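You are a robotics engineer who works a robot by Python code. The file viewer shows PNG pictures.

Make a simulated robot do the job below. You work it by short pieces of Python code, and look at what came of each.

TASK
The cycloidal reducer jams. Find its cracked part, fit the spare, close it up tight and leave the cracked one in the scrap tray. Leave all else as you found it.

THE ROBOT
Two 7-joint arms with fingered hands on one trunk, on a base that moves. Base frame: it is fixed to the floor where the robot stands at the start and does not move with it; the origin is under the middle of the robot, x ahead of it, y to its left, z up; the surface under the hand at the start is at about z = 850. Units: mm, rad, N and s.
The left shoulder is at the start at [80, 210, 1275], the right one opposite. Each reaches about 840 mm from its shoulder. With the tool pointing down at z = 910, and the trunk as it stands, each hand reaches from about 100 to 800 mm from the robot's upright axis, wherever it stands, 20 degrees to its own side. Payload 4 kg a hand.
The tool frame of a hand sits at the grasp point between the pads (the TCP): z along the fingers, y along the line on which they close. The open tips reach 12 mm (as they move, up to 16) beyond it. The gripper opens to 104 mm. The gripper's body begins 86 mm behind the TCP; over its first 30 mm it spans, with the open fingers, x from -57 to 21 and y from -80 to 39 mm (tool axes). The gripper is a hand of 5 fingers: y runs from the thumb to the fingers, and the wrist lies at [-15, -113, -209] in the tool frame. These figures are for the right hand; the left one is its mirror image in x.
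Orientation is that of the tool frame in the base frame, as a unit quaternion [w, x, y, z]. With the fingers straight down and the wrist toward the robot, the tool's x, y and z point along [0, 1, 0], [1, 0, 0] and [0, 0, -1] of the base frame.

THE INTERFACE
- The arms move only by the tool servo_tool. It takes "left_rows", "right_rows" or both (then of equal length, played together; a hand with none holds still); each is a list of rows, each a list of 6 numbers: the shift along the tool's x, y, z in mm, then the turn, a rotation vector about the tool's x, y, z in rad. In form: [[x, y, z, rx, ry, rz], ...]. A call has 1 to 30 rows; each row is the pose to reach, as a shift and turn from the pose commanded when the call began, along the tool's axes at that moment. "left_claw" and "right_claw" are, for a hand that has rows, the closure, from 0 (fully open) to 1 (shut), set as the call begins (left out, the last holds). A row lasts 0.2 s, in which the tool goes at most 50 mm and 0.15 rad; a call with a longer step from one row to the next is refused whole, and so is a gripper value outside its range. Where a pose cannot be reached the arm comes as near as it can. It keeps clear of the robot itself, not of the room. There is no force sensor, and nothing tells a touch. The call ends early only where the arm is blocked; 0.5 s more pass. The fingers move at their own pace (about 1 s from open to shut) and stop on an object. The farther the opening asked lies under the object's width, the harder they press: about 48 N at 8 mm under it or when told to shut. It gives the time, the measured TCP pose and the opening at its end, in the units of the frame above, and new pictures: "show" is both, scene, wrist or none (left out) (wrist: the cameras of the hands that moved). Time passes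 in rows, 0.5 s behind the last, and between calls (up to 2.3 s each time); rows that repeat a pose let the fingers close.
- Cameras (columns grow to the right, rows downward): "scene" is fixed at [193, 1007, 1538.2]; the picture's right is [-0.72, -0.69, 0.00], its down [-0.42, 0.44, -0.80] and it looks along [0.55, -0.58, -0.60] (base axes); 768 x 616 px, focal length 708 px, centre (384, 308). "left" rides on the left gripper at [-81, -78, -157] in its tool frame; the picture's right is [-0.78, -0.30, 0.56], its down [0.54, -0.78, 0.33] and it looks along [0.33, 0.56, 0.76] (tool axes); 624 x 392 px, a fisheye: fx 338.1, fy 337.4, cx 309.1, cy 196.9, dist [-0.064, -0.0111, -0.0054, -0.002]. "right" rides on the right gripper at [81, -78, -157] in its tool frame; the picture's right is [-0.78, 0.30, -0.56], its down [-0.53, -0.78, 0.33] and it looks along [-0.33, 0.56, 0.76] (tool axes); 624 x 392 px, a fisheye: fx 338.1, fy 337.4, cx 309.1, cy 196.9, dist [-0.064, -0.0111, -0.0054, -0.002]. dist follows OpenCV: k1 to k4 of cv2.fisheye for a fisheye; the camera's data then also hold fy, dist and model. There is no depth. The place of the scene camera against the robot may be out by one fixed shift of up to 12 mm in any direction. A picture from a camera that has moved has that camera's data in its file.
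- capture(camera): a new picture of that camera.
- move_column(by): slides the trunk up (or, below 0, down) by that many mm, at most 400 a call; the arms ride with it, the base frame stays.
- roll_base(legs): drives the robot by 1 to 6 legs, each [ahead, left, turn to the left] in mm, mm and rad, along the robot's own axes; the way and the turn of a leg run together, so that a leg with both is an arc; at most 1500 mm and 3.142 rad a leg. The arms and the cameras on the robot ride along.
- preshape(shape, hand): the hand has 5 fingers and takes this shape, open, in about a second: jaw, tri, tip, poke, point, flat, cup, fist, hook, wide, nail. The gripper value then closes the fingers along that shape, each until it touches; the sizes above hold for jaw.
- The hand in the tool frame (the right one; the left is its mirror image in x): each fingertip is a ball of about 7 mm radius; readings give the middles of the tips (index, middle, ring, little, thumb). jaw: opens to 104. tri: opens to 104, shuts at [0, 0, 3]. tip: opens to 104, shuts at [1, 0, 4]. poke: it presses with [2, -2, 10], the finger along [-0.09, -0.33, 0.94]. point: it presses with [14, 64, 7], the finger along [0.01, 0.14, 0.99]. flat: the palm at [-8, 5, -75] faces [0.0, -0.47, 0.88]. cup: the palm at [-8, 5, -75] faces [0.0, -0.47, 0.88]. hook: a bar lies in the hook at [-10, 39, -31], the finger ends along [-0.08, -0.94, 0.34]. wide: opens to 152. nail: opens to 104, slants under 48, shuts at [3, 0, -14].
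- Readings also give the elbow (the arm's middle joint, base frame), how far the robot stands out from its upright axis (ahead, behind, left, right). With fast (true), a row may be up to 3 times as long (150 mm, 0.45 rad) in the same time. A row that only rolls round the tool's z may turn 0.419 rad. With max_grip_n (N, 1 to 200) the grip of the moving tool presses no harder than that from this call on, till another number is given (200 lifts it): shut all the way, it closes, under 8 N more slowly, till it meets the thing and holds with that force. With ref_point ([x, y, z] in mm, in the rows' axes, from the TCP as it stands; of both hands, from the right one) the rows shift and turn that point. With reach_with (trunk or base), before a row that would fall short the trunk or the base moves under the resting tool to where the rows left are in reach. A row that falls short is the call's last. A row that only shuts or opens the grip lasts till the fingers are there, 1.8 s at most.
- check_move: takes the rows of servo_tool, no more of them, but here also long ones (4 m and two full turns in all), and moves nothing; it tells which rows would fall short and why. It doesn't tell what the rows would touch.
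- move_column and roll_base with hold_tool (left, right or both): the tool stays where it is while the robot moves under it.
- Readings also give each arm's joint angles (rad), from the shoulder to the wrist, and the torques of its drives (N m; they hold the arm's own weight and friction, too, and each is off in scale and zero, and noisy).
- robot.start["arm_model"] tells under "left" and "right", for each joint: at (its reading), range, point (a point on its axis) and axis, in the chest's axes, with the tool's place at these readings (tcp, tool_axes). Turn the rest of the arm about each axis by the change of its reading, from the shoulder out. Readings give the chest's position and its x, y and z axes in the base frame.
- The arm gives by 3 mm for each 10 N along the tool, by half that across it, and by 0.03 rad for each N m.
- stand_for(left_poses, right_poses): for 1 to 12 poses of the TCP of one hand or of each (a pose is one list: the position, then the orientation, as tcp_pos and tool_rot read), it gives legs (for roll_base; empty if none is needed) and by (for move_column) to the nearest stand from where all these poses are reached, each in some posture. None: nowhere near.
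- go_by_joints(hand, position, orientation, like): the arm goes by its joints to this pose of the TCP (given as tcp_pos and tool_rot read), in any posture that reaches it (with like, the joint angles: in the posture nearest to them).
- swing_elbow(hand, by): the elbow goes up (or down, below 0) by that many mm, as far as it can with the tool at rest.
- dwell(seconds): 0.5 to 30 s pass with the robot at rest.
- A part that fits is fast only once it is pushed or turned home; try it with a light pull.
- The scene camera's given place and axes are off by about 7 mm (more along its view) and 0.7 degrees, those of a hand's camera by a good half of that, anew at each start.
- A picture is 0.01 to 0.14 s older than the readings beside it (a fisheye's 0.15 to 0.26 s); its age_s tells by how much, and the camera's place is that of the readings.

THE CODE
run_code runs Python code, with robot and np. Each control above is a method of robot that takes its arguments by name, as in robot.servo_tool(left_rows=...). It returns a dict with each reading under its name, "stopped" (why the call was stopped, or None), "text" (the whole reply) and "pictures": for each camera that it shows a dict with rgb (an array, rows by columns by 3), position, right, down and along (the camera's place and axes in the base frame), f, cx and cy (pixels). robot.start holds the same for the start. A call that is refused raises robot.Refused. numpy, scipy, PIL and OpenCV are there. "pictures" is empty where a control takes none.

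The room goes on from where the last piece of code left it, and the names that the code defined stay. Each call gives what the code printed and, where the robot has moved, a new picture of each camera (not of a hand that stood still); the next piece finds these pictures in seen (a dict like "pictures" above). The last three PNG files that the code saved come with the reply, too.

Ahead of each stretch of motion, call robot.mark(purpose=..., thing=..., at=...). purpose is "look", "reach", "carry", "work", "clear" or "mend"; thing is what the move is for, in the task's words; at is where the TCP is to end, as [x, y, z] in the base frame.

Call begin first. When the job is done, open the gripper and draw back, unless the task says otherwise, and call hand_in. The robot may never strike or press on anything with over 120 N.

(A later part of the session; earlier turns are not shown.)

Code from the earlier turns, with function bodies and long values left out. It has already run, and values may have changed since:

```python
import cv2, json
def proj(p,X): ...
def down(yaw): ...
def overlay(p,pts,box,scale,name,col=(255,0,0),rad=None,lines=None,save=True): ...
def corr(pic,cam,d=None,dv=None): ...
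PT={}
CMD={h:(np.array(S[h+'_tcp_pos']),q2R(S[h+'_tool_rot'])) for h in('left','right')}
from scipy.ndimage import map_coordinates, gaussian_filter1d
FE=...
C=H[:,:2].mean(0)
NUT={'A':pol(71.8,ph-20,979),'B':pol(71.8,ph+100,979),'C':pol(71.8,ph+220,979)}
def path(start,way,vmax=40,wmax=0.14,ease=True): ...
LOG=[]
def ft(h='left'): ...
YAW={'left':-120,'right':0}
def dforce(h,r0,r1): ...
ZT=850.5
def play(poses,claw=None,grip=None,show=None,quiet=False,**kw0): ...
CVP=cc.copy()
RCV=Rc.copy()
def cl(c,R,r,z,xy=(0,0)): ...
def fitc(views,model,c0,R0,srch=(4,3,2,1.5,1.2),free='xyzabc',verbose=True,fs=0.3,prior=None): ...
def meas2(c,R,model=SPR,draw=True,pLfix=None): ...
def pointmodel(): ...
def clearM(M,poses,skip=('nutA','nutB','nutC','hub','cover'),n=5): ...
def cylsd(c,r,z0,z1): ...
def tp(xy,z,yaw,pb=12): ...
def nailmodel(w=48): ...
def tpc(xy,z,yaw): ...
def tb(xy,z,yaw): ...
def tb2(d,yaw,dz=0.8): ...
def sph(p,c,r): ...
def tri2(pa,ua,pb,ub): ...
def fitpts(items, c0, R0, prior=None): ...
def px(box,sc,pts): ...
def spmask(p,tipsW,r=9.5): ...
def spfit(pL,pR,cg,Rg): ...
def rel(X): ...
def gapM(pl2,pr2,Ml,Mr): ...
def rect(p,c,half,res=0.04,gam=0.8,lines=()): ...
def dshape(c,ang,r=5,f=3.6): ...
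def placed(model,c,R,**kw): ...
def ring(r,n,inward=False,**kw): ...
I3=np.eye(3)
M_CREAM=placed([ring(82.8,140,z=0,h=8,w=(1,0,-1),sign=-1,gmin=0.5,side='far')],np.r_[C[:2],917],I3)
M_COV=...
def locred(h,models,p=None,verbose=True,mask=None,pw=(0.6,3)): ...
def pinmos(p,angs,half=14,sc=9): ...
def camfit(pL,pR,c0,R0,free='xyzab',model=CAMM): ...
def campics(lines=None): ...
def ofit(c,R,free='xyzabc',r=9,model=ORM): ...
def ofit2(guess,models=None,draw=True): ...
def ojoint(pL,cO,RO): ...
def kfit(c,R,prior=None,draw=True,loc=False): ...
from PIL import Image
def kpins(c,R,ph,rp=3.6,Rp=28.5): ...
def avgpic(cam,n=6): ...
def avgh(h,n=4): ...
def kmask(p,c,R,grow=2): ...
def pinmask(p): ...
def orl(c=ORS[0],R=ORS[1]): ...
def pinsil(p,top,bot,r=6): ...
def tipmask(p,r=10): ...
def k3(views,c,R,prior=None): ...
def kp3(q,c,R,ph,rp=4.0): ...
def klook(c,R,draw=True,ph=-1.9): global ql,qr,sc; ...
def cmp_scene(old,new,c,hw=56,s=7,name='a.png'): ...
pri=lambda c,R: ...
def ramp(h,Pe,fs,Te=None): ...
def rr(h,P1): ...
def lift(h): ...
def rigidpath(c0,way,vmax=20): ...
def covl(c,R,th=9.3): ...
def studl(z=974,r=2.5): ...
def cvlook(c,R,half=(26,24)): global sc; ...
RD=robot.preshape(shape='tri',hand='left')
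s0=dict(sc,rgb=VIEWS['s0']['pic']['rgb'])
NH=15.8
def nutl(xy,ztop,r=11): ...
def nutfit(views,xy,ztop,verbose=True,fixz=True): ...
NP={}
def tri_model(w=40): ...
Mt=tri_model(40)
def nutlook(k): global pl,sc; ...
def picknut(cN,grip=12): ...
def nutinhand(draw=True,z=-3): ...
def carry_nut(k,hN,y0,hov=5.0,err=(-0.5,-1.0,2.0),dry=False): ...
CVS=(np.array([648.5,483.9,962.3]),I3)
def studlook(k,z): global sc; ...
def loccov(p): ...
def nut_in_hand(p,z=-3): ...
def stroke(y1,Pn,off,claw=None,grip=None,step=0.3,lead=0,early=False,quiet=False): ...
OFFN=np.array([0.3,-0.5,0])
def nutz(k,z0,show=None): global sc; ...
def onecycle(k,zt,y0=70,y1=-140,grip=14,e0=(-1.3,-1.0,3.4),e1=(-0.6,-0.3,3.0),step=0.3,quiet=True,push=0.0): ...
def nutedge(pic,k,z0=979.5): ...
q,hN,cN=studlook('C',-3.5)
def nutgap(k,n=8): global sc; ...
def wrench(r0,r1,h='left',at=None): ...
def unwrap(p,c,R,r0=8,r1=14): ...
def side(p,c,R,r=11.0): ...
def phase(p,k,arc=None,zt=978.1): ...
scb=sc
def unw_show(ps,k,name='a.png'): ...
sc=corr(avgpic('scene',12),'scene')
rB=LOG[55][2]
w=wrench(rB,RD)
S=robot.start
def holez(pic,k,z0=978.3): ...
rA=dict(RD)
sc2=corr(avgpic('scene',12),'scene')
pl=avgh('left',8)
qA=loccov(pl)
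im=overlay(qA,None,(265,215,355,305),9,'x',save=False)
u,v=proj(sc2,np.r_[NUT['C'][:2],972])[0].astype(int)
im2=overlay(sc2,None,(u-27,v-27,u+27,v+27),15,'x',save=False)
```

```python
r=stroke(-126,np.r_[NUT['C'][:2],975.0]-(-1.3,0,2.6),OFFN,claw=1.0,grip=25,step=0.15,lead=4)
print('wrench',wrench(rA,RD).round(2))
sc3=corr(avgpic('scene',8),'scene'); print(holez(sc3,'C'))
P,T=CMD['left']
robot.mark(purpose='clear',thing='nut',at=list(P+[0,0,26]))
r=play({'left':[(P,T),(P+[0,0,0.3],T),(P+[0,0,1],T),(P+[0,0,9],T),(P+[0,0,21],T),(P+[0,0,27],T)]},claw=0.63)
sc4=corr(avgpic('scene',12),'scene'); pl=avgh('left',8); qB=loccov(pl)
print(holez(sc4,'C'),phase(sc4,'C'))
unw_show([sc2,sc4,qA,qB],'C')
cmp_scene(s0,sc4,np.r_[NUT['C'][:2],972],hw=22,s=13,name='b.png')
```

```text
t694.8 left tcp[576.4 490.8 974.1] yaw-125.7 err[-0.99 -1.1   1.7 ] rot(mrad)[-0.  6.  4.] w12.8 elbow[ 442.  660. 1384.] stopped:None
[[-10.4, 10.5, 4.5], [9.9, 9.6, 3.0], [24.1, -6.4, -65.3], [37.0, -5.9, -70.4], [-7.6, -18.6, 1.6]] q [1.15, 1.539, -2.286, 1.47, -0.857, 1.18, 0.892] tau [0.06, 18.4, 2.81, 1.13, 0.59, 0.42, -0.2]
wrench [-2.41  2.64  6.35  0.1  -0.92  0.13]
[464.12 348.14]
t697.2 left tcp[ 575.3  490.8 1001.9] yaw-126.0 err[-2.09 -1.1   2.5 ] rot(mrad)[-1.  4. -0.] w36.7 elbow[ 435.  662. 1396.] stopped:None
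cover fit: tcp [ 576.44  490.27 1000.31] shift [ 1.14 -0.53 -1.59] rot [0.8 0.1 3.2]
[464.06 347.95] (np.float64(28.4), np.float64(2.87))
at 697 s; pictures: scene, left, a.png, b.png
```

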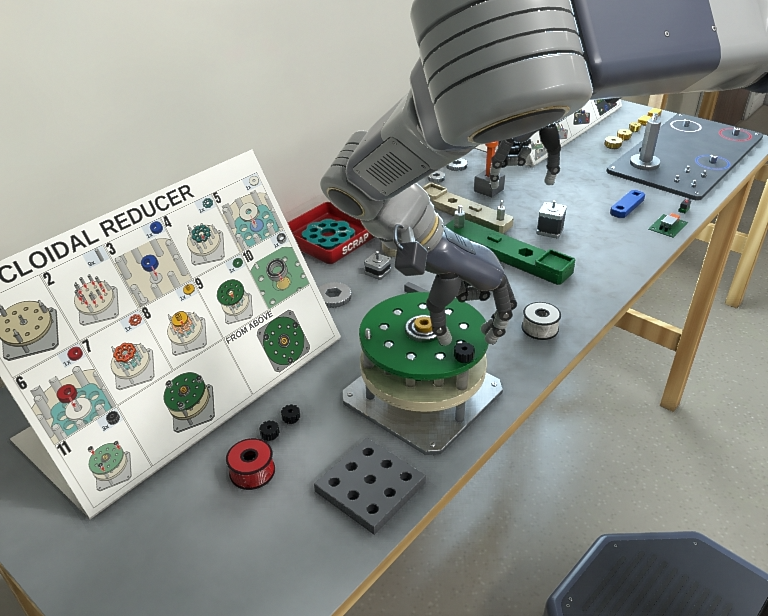

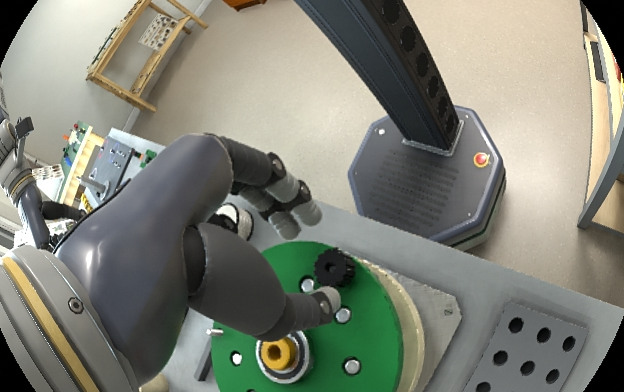

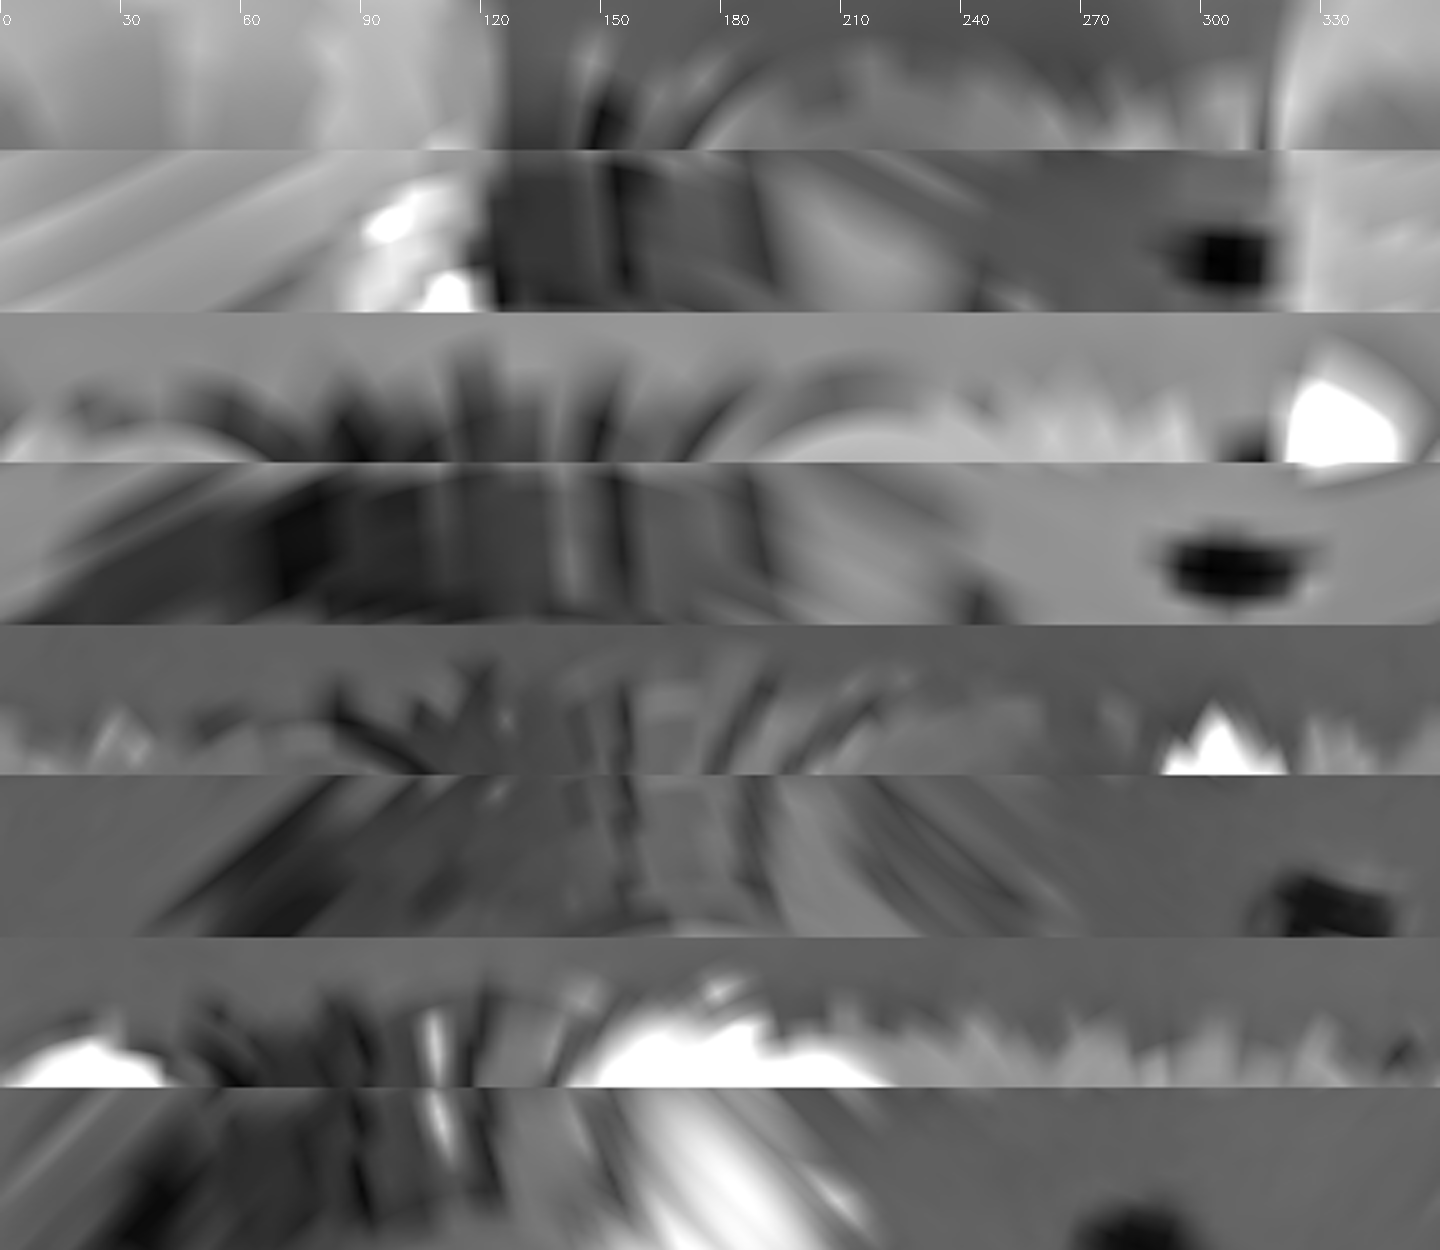

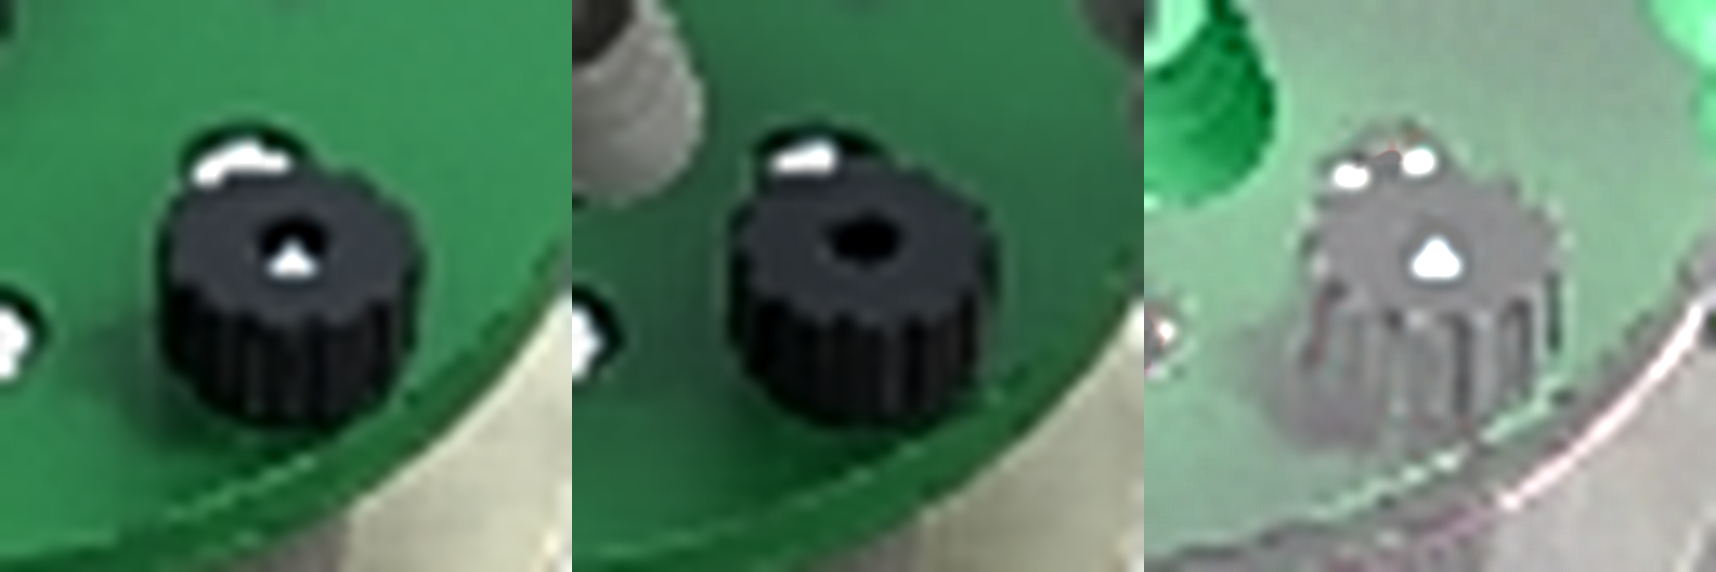

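```python
def reach_nut(k,yaw,err=(-0.7,-1.0,1.5)):
    global cN
    sc=corr(avgpic('scene',3),'scene'); c=nutfit([sc],NP[k],ZT+NH); print('moved since',(c-NP[k]).round(1))
    P,T0=CMD['left']; T=down(yaw); Pn=np.r_[NP[k][:2],ZT+NH-3]-T@OFFN-err; ya=YAW['left']
    d=Pn[:2]-P[:2]; dv=d/np.linalg.norm(d)
    way=[(np.r_[P[:2]+d*0.12,1008],down(ya+0.2*(yaw-ya))),(np.r_[P[:2]+d*0.8,1005],down(ya+0.9*(yaw-ya))),(np.r_[Pn[:2]-dv*6,950],T),(Pn+[0,0,24],T)]
    ps=path(CMD['left'],way,vmax=38); ps+=[ps[-1]]
    print(len(ps),clearM(Mt,ps+[(Pn,T)],('pcover','pbear','table','cover')))
    robot.mark(purpose='reach',thing='nut',at=list(Pn))
    r=play({'left':ps},claw=0.63,grip=12); YAW['left']=yaw; ft('left')
    cN=nutlook(k)
reach_nut('A',-15)
```

```text
part [744.26 638.07 866.3 ] yaw 0.00 tilt(deg) nx,ny [ 0. -0.] res 0.28 n 42
moved since [ 0.2 -0.7 -0. ]
18 [('nutA', (5.9, [0.0, -28.0, 3.0])), ('nutC', (10.5, [-9.0, 27.0, 4.0])), ('nutB', (19.8, [0.0, -28.0, 3.0])), ('postC', (21.7, [-9.0, 27.0, 4.0])), ('postB', (22.3, [9.0, 27.0, 4.0]))]
t701.8 left tcp[743.4 637.1 888.2] yaw-15.1 err[-1.8 -2.3  2.4] rot(mrad)[ 3. -0. -2.] w36.7 elbow[ 424.  662. 1312.] stopped:None
[[-9.8, 25.9, 4.5], [9.3, 26.4, 4.4], [25.2, -7.6, -55.7], [36.8, -7.9, -62.0], [0.0, -26.9, 2.9]] q [1.213, 1.293, -2.323, 0.991, -0.447, 0.33, 1.854] tau [-0.21, 20.77, 2.77, 0.01, 0.51, -0.04, 0.1]
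no features
part [745.3  639.11 866.3 ] yaw -0.00 tilt(deg) nx,ny [-0.  0.] res 0.21 n 41
nut in tool [ 2.37  1.32 21.91]
at 702 s; pictures: scene, left, a.png
```

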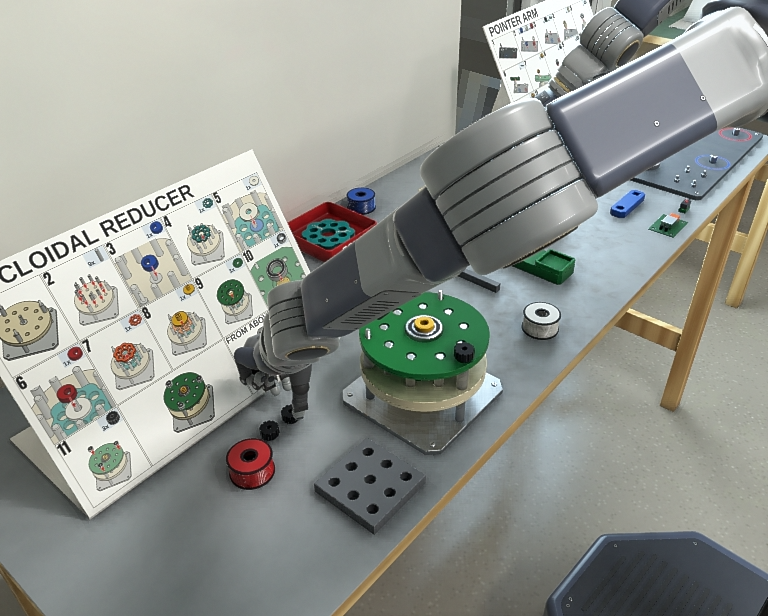

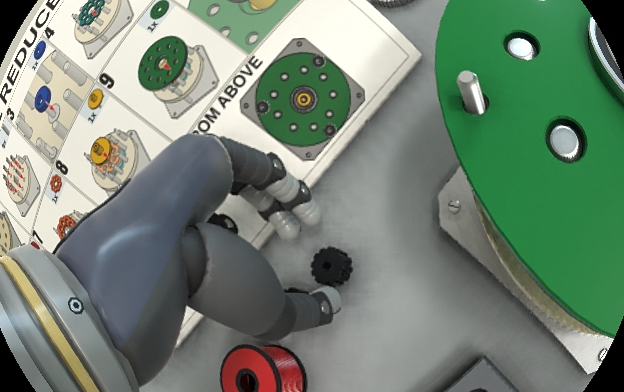

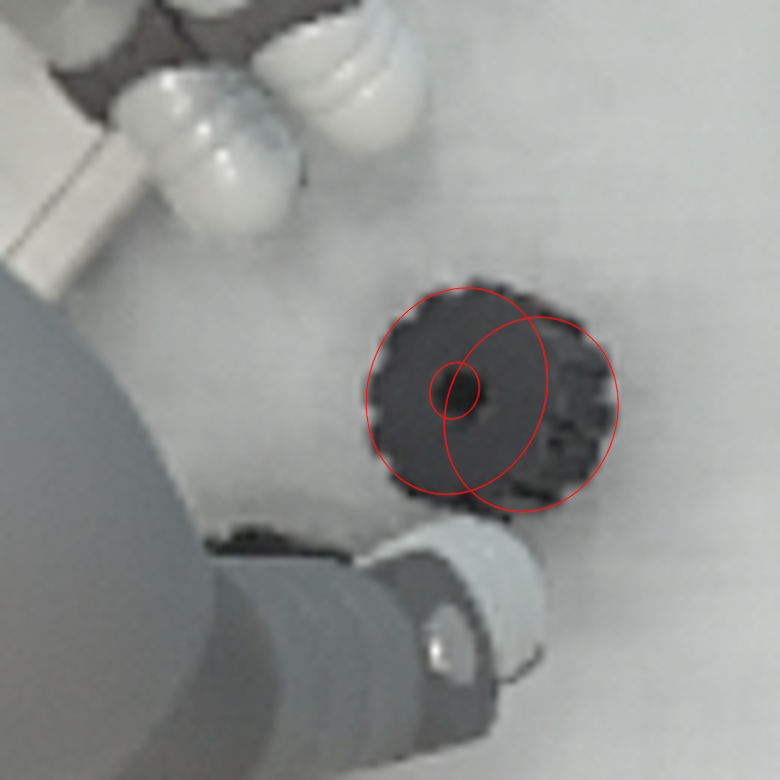

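```python
NOFF=OFFN.copy()
picknut(cN)
zN=-(ZT+NH-RD['left_tcp_pos'][2])
p,hN=nutinhand(z=zN)
carry_nut('A',hN,74,hov=3.5,err=(-0.8,-1.0,2.2),dry=True)
```

```text
t704.9 left tcp[745.4 638.  863.8] yaw-15.1 err[-1.3  -2.06  2.96] rot(mrad)[ 3. -0. -2.] w15.4 elbow[ 426.  650. 1285.] stopped:None
[[-9.1, 16.1, 4.5], [8.6, 13.8, 2.5], [25.7, -6.0, -63.8], [36.4, -8.4, -68.4], [1.0, -14.8, 3.2]] q [1.19, 1.208, -2.286, 0.887, -0.449, 0.356, 1.796] tau [-0.19, 20.47, 2.56, 0.16, 0.46, -0.11, 0.04]
nut hole in tool [ 0.95  3.15 -2.5 ]
18 [('pins', (17.4, [-1.0, 27.0, 4.0])), ('postA', (17.8, [-1.0, 27.0, 4.0])), ('postB', (21.9, [0.0, -28.0, 3.0])), ('sheet', (22.8, [9.0, 39.0, -16.0])), ('hub', (30.8, [0.0, -28.0, 3.0]))]
every row is in reach
at 705 s; pictures: scene, left, a.png
```

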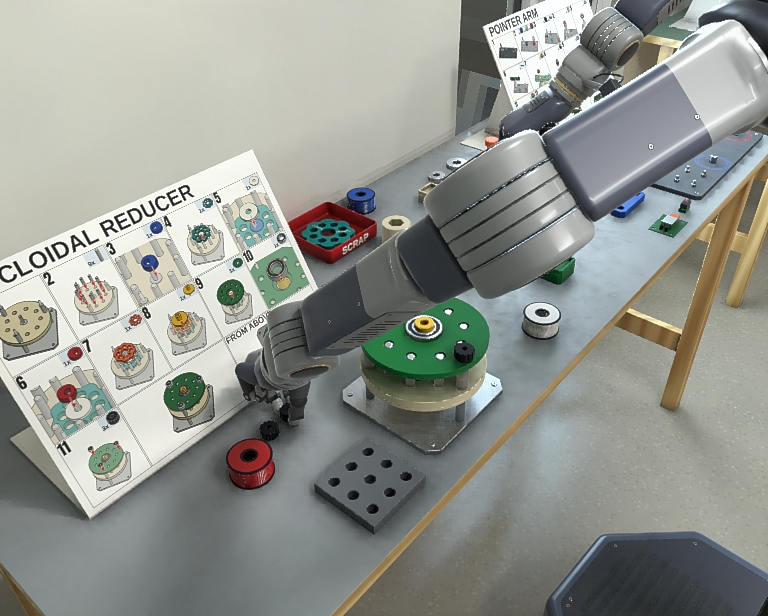

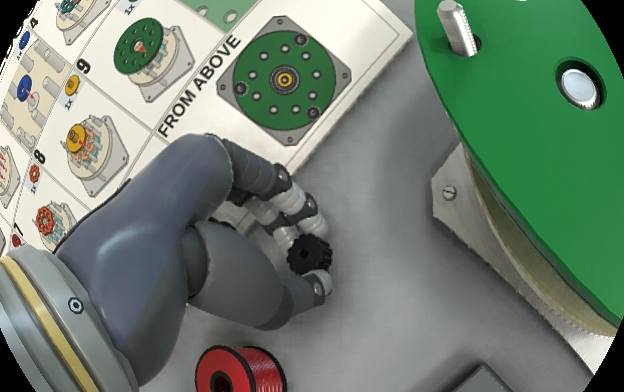

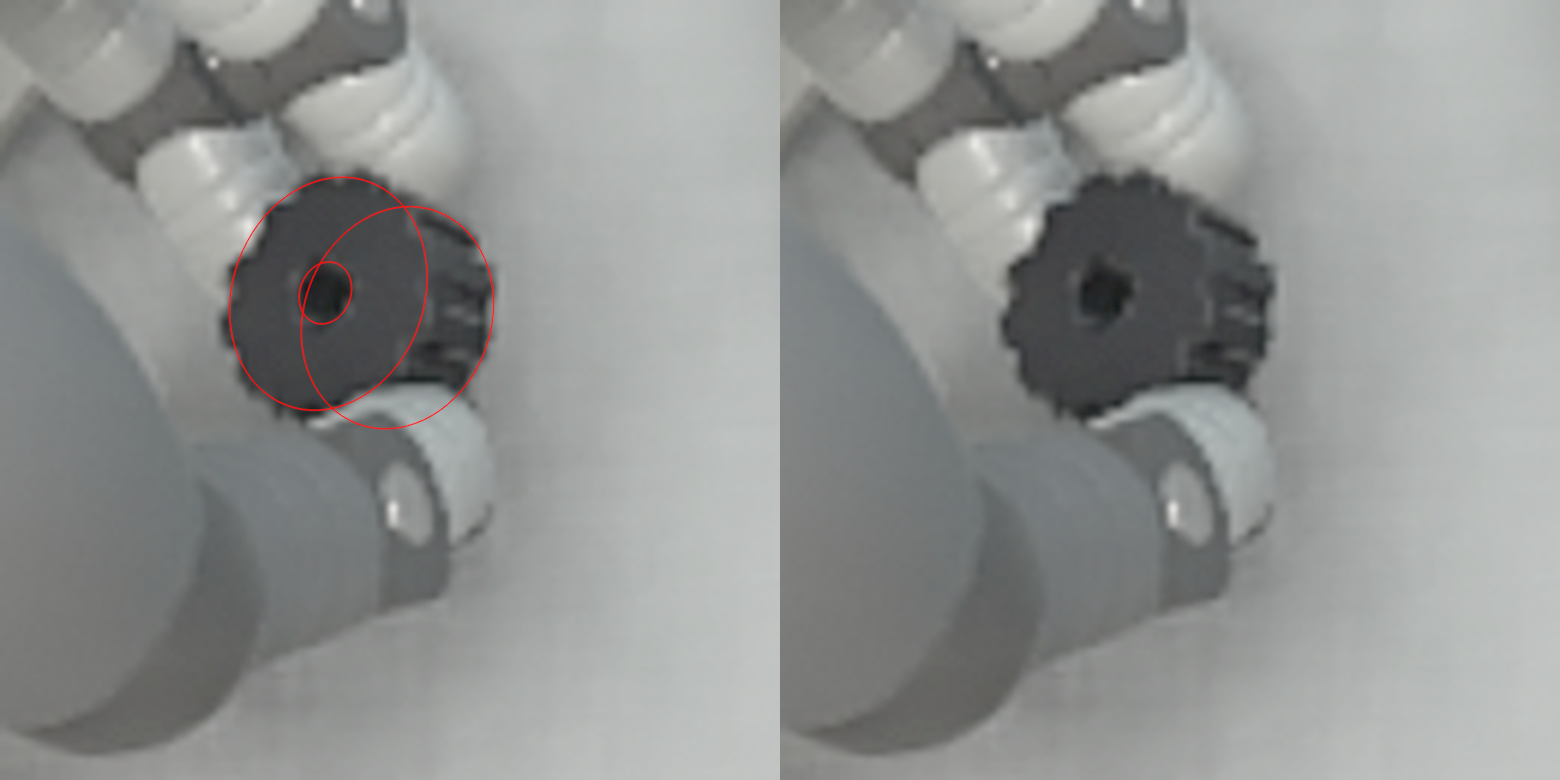

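```python
r=carry_nut('A',np.array([0.6,2.4,-2.8]),74,hov=4.0,err=(-0.8,-1.0,2.2))
q,hN,cN=studlook('A',-2.8)
```

```text
18 [('pins', (17.6, [-1.0, 27.0, 4.0])), ('postA', (18.5, [-1.0, 27.0, 4.0])), ('postB', (21.9, [0.0, -28.0, 3.0])), ('sheet', (22.8, [9.0, 39.0, -16.0])), ('hub', (30.2, [9.0, 27.0, 4.0]))]
every row is in reach
t709.7 left tcp[676.6 414.9 992.1] yaw74.1 err[-1.46 -2.2   3.3 ] rot(mrad)[ 2. -0.  2.] w15.1 elbow[ 551.  581. 1304.] stopped:None
[[-9.1, 16.1, 4.5], [8.6, 13.8, 2.5], [25.1, -5.4, -66.5], [37.4, -5.2, -70.4], [1.0, -14.8, 3.2]] q [0.691, 1.288, -2.039, 1.77, 0.805, -1.73, 2.557] tau [-0.31, 15.18, 2.76, 1.84, -0.53, -0.5, -0.03]
nut hole in tool [ 0.85  2.5  -2.8 ]
cover fit: tcp [676.28 414.71 992.31] shift [-0.32 -0.19  0.21] rot [-2.5 -1.1  1.1]
nut top [676.14 417.35 995.11] off stud [-1.2  -1.23]
at 710 s; pictures: scene, left, a.png, b.png
```

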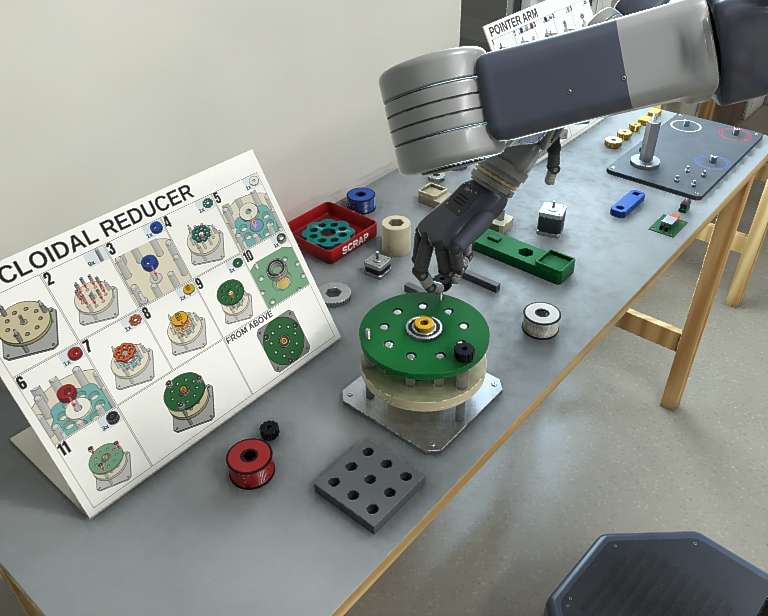

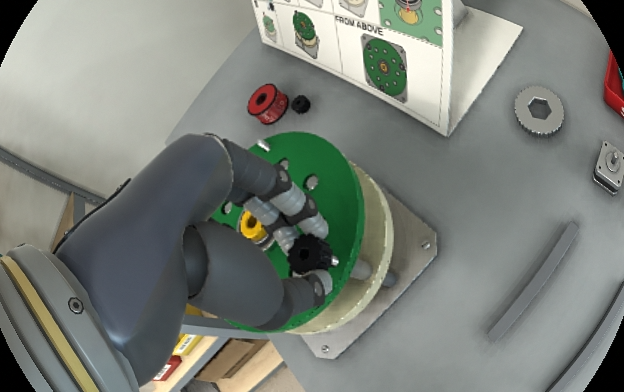

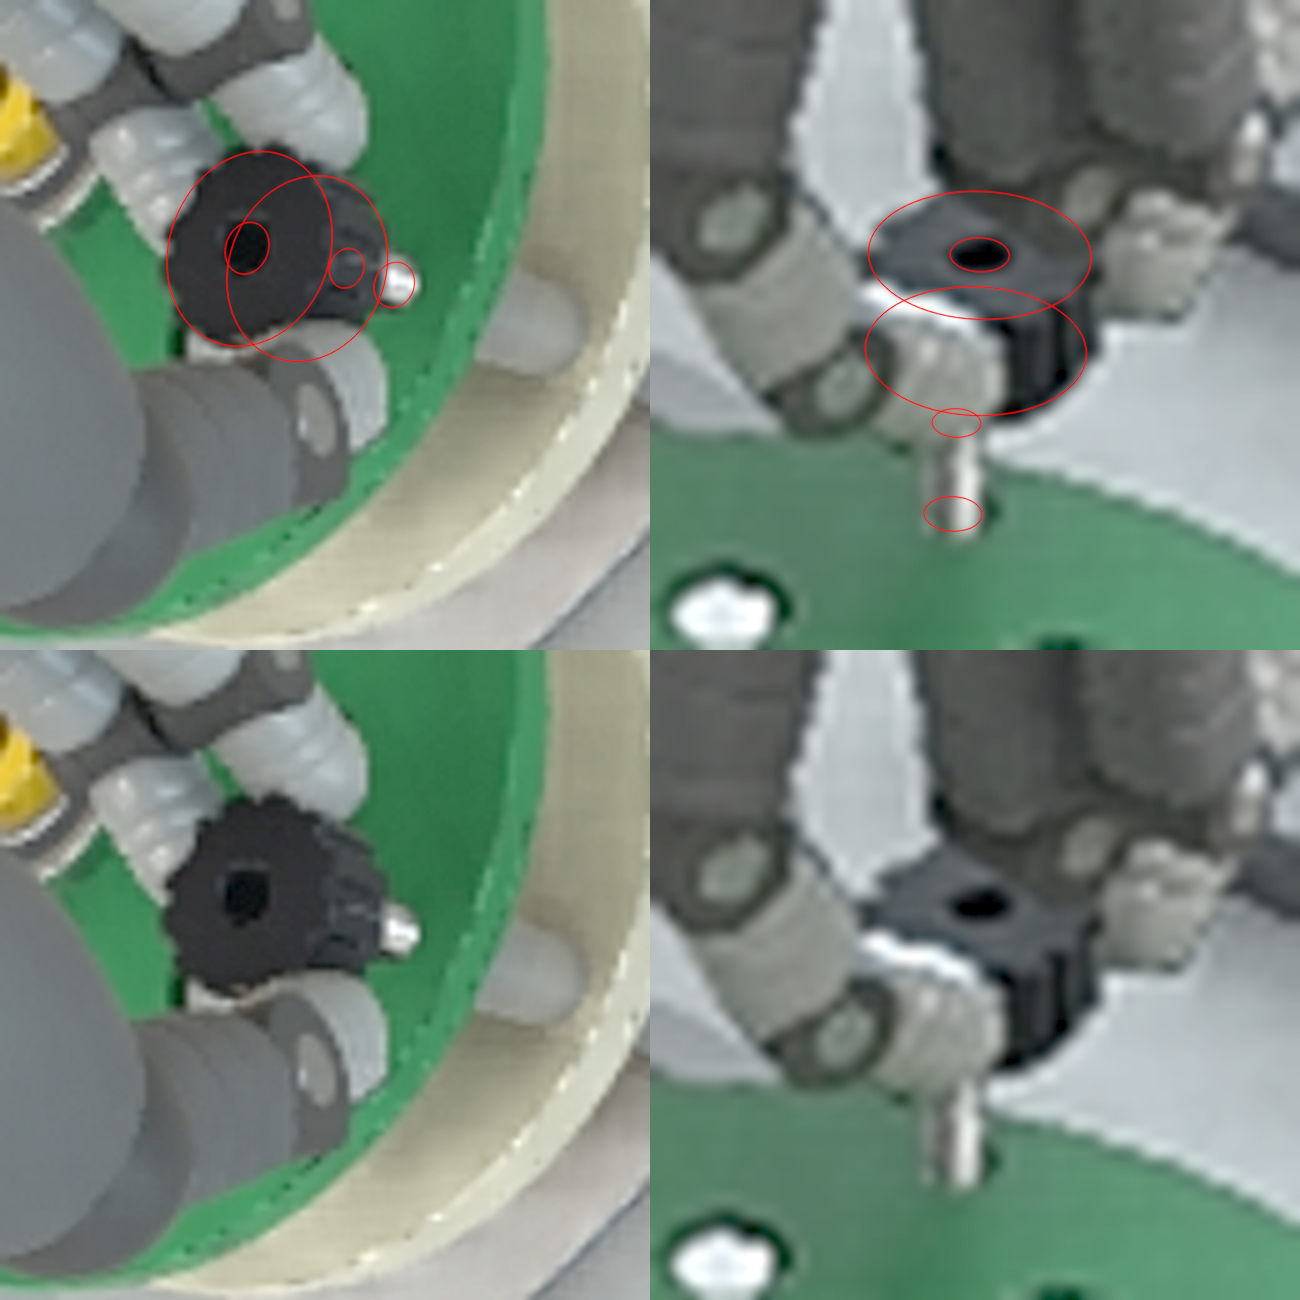

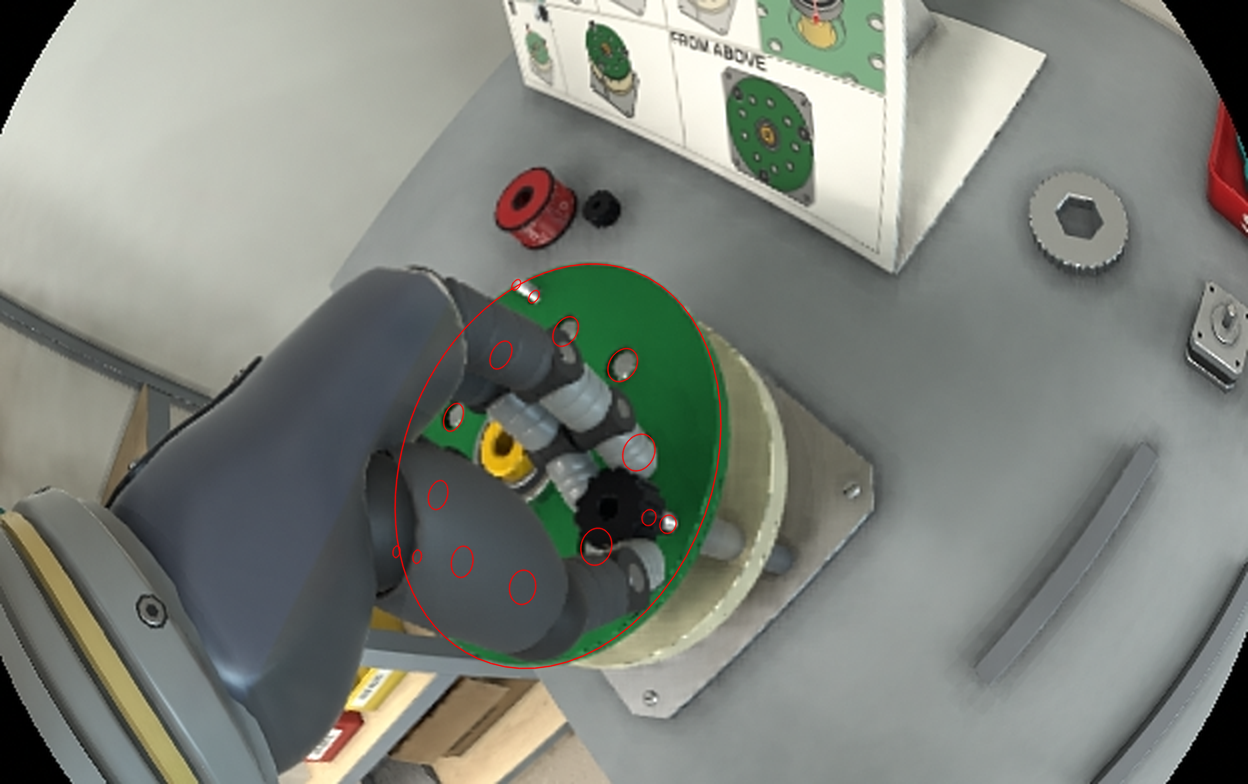

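```python
P,T=CMD['left']
r=play({'left':[(P+np.array(d),T) for d in((0.5,0.5,-1),(1.0,1.0,-2.8),(1.1,1.1,-4),(1.1,1.1,-4))]}); r0=dict(RD)
q,hN,cN=studlook('A',-2.8)
```

```text
t711.2 left tcp[677.9 415.4 987.5] yaw74.0 err[-1.26 -2.8   2.7 ] rot(mrad)[ 2. -0.  0.] w15.1 elbow[ 547.  578. 1306.] stopped:None
nut hole in tool [ 0.19  2.43 -2.8 ]
cover fit: tcp [679.62 414.84 987.56] shift [ 1.72 -0.56  0.06] rot [-0.  -1.5 10.5]
nut top [680.08 417.22 990.36] off stud [ 2.74 -1.36]
at 711 s; pictures: scene, left, a.png, b.png
```

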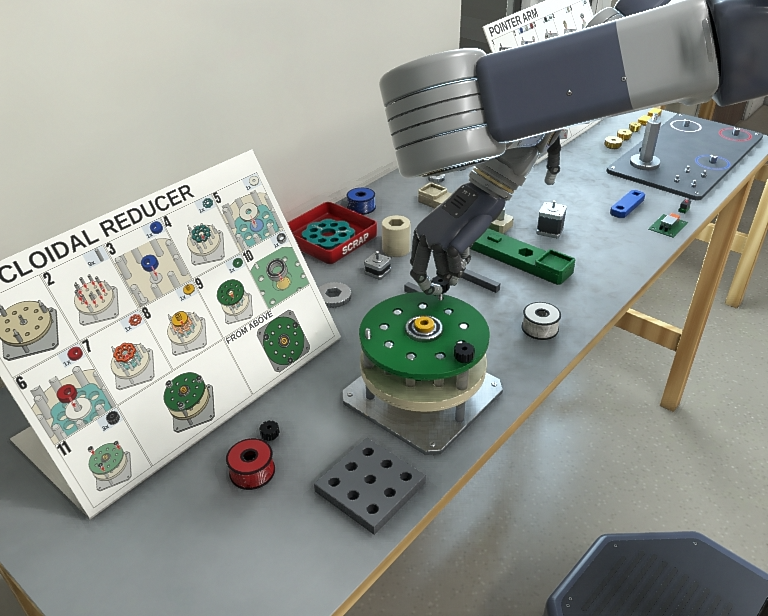

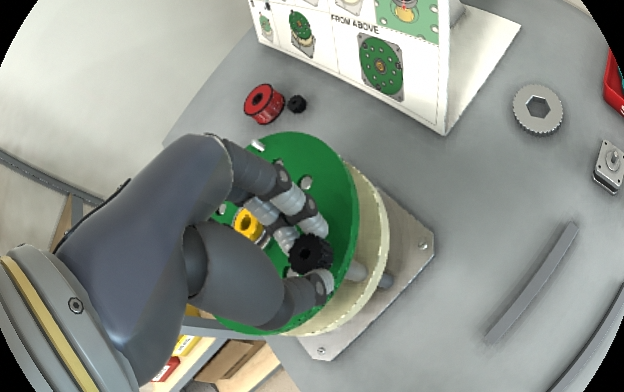

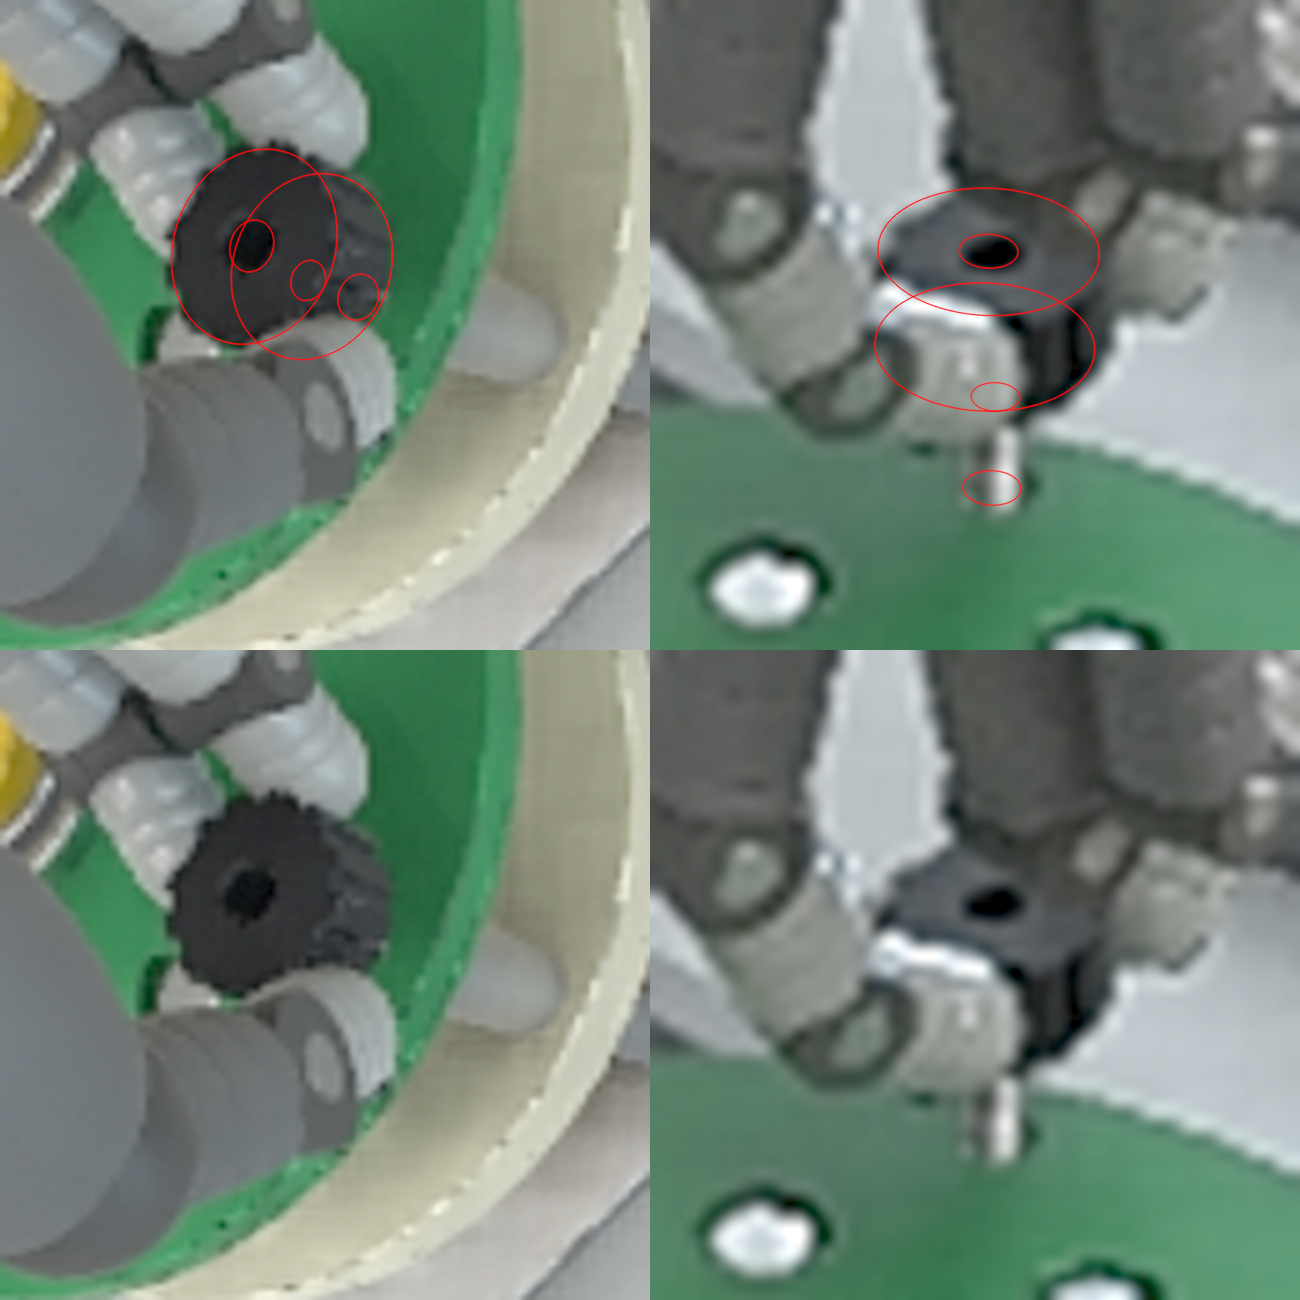

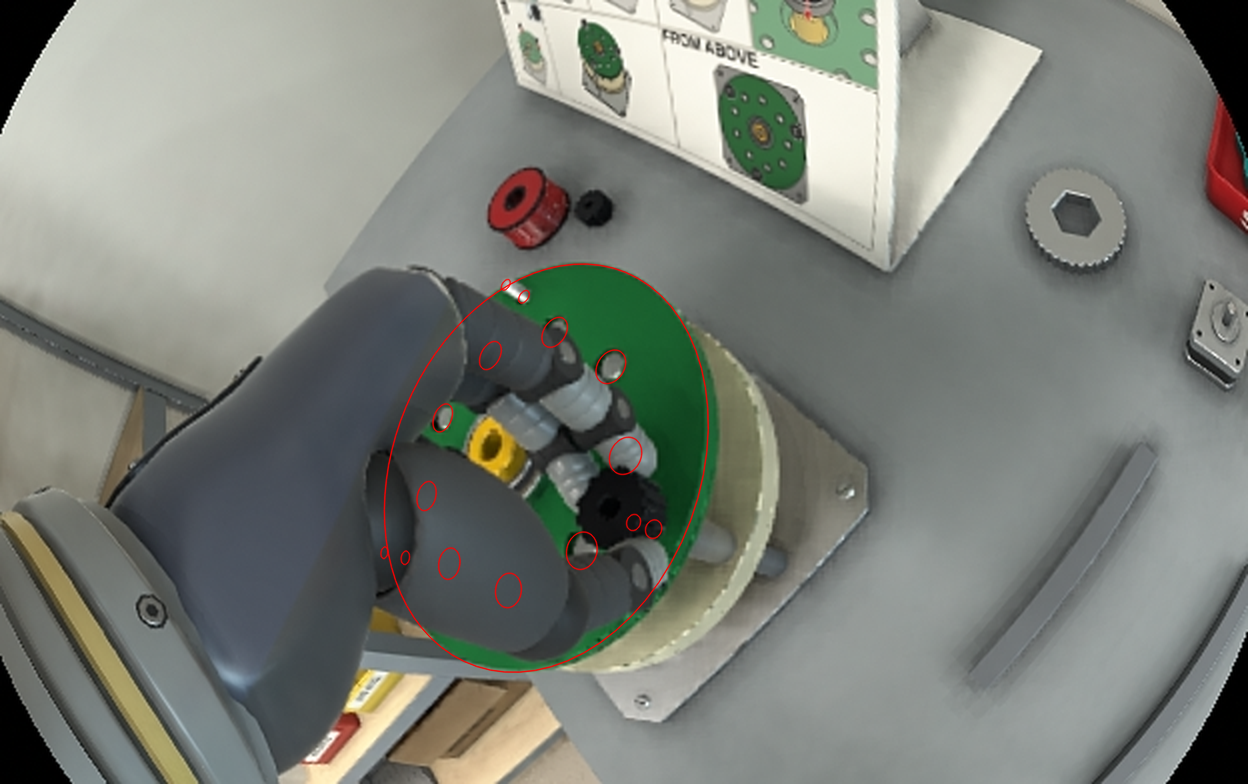

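```python
def circ(c,r,n,inward,w,sign,**kw):
    m=ring(r,n,inward=inward,z=c[2]-930,w=w,sign=sign,**kw); m['X']=m['X']+np.array(c[:2])-C[:2]; return m
print([(m['w'],m['sign'],m.get('h'),m.get('gmin'),m['U'][0],m['X'][0]) for m in M_CREAM+M_COV[:2]])
M_COVS=placed([dict(m,X=(m['X']+C[:2]-CVP[:2])@RCV[:2,:2],U=m['U']@RCV[:2,:2],z=0) for m in M_COV],CVS[0],I3)
M_STAT=[circ(PT[k],FE[k][0],16,False,FE[k][1],1) for k in('redsp','spool','gear') ]+[circ(PT['blk%d'%i],6.7,10,False,(1,1,1),1) for i in range(1,10)]
def locall(p):
    P,T=p['tcp']; tips=[P+T@np.array(RD['left_fingertips'][i]) for i in(0,1,4)]
    ext=[P+T@np.array(x) for x in((0,1,-3),(0,1,9),(-9,26,-15),(9,26,-15),(0,-28,-15))]
    m1=spmask(p,tips+ext,12.5)
    return locred('left',[M_COVS,M_CREAM,M_STAT],p,mask=m1)
def studlook(k,z,draw=True):
    global sc
    p,h=nutinhand(draw=False,z=z); q=locall(p); P,T=q['tcp']; c=P+T@h; R=T@np.diag([1,-1,-1])
    print('nut top',c.round(2),'off stud',(c[:2]-NUT[k][:2]).round(2))
    L=[cl(c,R,11.6,0),cl(c,R,11.6,-12),cl(c,R,3,0)]; Sx=[cl(np.r_[NUT[j][:2],974],I3,2.5,0) for j in NUT]+[cl(np.r_[NUT[j][:2],962.3],I3,3,0) for j in NUT]
    a=overlay(q,None,(255,205,385,335),5,'x',lines=L+Sx,save=False); a2=overlay(q,None,(255,205,385,335),5,'x',save=False)
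    sc=corr(avgpic('scene',4),'scene'); u,v=proj(sc,c-[0,0,10])[0].astype(int)
    b=overlay(sc,None,(u-25,v-25,u+25,v+25),13,'x',lines=L+Sx,save=False); b2=overlay(sc,None,(u-25,v-25,u+25,v+25),13,'x',save=False)
    Image.fromarray((255*(np.vstack([np.hstack([a,b]),np.hstack([a2,b2])])/255.)**0.6).astype(np.uint8)).save('a.png')
    if draw:
        im=overlay(q,None,(100,0,624,392),3,'x',lines=Sx+covl(*CVS),save=False)
        for ob in fitc.ob:
            for uv in ob[5]: cv2.circle(im,tuple(np.round((uv-[100,0])*3).astype(int)),2,(255,255,0),-1)
        Image.fromarray(im).save('b.png')
    return q,h,c
q,hN,cN=studlook('A',-2.8); print(dforce('left',LOG[-2][2],RD))
```

```text
[((1, 0, -1), -1, 8, 0.5, array([1., 0.]), array([82.8,  0. ])), ((-0.5, 1, -0.5), -1, 0, 0.8, array([1., 0.]), array([ 217.56, -212.88])), ((0, 1, 0), -1, 0, 1, array([-1.,  0.]), array([ 178.19, -249.28]))]
nut hole in tool [ 0.19  2.44 -2.8 ]
left shift at axis [ 0.92 -0.1  -0.54] rot [2.3 3.2 2.8] n [58] tcp [679.19 415.25 986.7 ]
nut top [679.68 417.64 989.51] off stud [ 2.34 -0.94]
Traceback (most recent call last):
  File "code280", line 26, in <module>
    q,hN,cN=studlook('A',-2.8); print(dforce('left',LOG[-2][2],RD))
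            ~~~~~~~~^^^^^^^^^^
  File "code280", line 15, in studlook
    L=[cl(c,R,11.6,0),cl(c,R,11.6,-12),cl(c,R,3,0)]; Sx=[cl(np.r_[NUT[j][:2],974],I3,2.5,0) for j in NUT]+[cl(np.r_[NUT[j][:2],962.3],I3,3,0) for j in NUT]
       ~~^^^^^^^^^^^^
  File "code85", line 41, in cl
    def cl(c,R,r,z,xy=(0,0)): return c+(circ((xy[0],xy[1],z),r))@R.T
                                        ~~~~^^^^^^^^^^^^^^^^^^^
TypeError: circ() missing 4 required positional arguments: 'n', 'inward', 'w', and 'sign'
at 711 s; pictures: none, as the robot has not moved
```

```python
circm=circ
def circ(c,r,n=73):
    a=np.linspace(0,2*np.pi,n); return np.array(c,float)+r*np.c_[np.cos(a),np.sin(a),0*a]
import linecache
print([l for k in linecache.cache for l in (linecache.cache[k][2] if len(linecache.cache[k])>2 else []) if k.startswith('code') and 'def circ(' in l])
q,hN,cN=studlook('A',-2.8); print(dforce('left',LOG[-2][2],RD)); ft('left')
```

```text
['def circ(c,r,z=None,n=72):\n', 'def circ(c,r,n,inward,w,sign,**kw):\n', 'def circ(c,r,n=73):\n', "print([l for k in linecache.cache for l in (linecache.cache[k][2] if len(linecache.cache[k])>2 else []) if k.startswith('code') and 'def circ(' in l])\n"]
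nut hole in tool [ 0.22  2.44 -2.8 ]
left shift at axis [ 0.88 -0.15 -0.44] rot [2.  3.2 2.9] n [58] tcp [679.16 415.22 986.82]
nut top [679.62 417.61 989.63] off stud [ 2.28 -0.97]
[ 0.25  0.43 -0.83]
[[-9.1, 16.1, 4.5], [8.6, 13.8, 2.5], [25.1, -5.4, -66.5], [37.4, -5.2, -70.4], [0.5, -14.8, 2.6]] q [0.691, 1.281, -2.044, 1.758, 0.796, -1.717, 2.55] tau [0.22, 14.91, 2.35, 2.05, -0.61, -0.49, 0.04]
at 711 s; pictures: a.png, b.png
```

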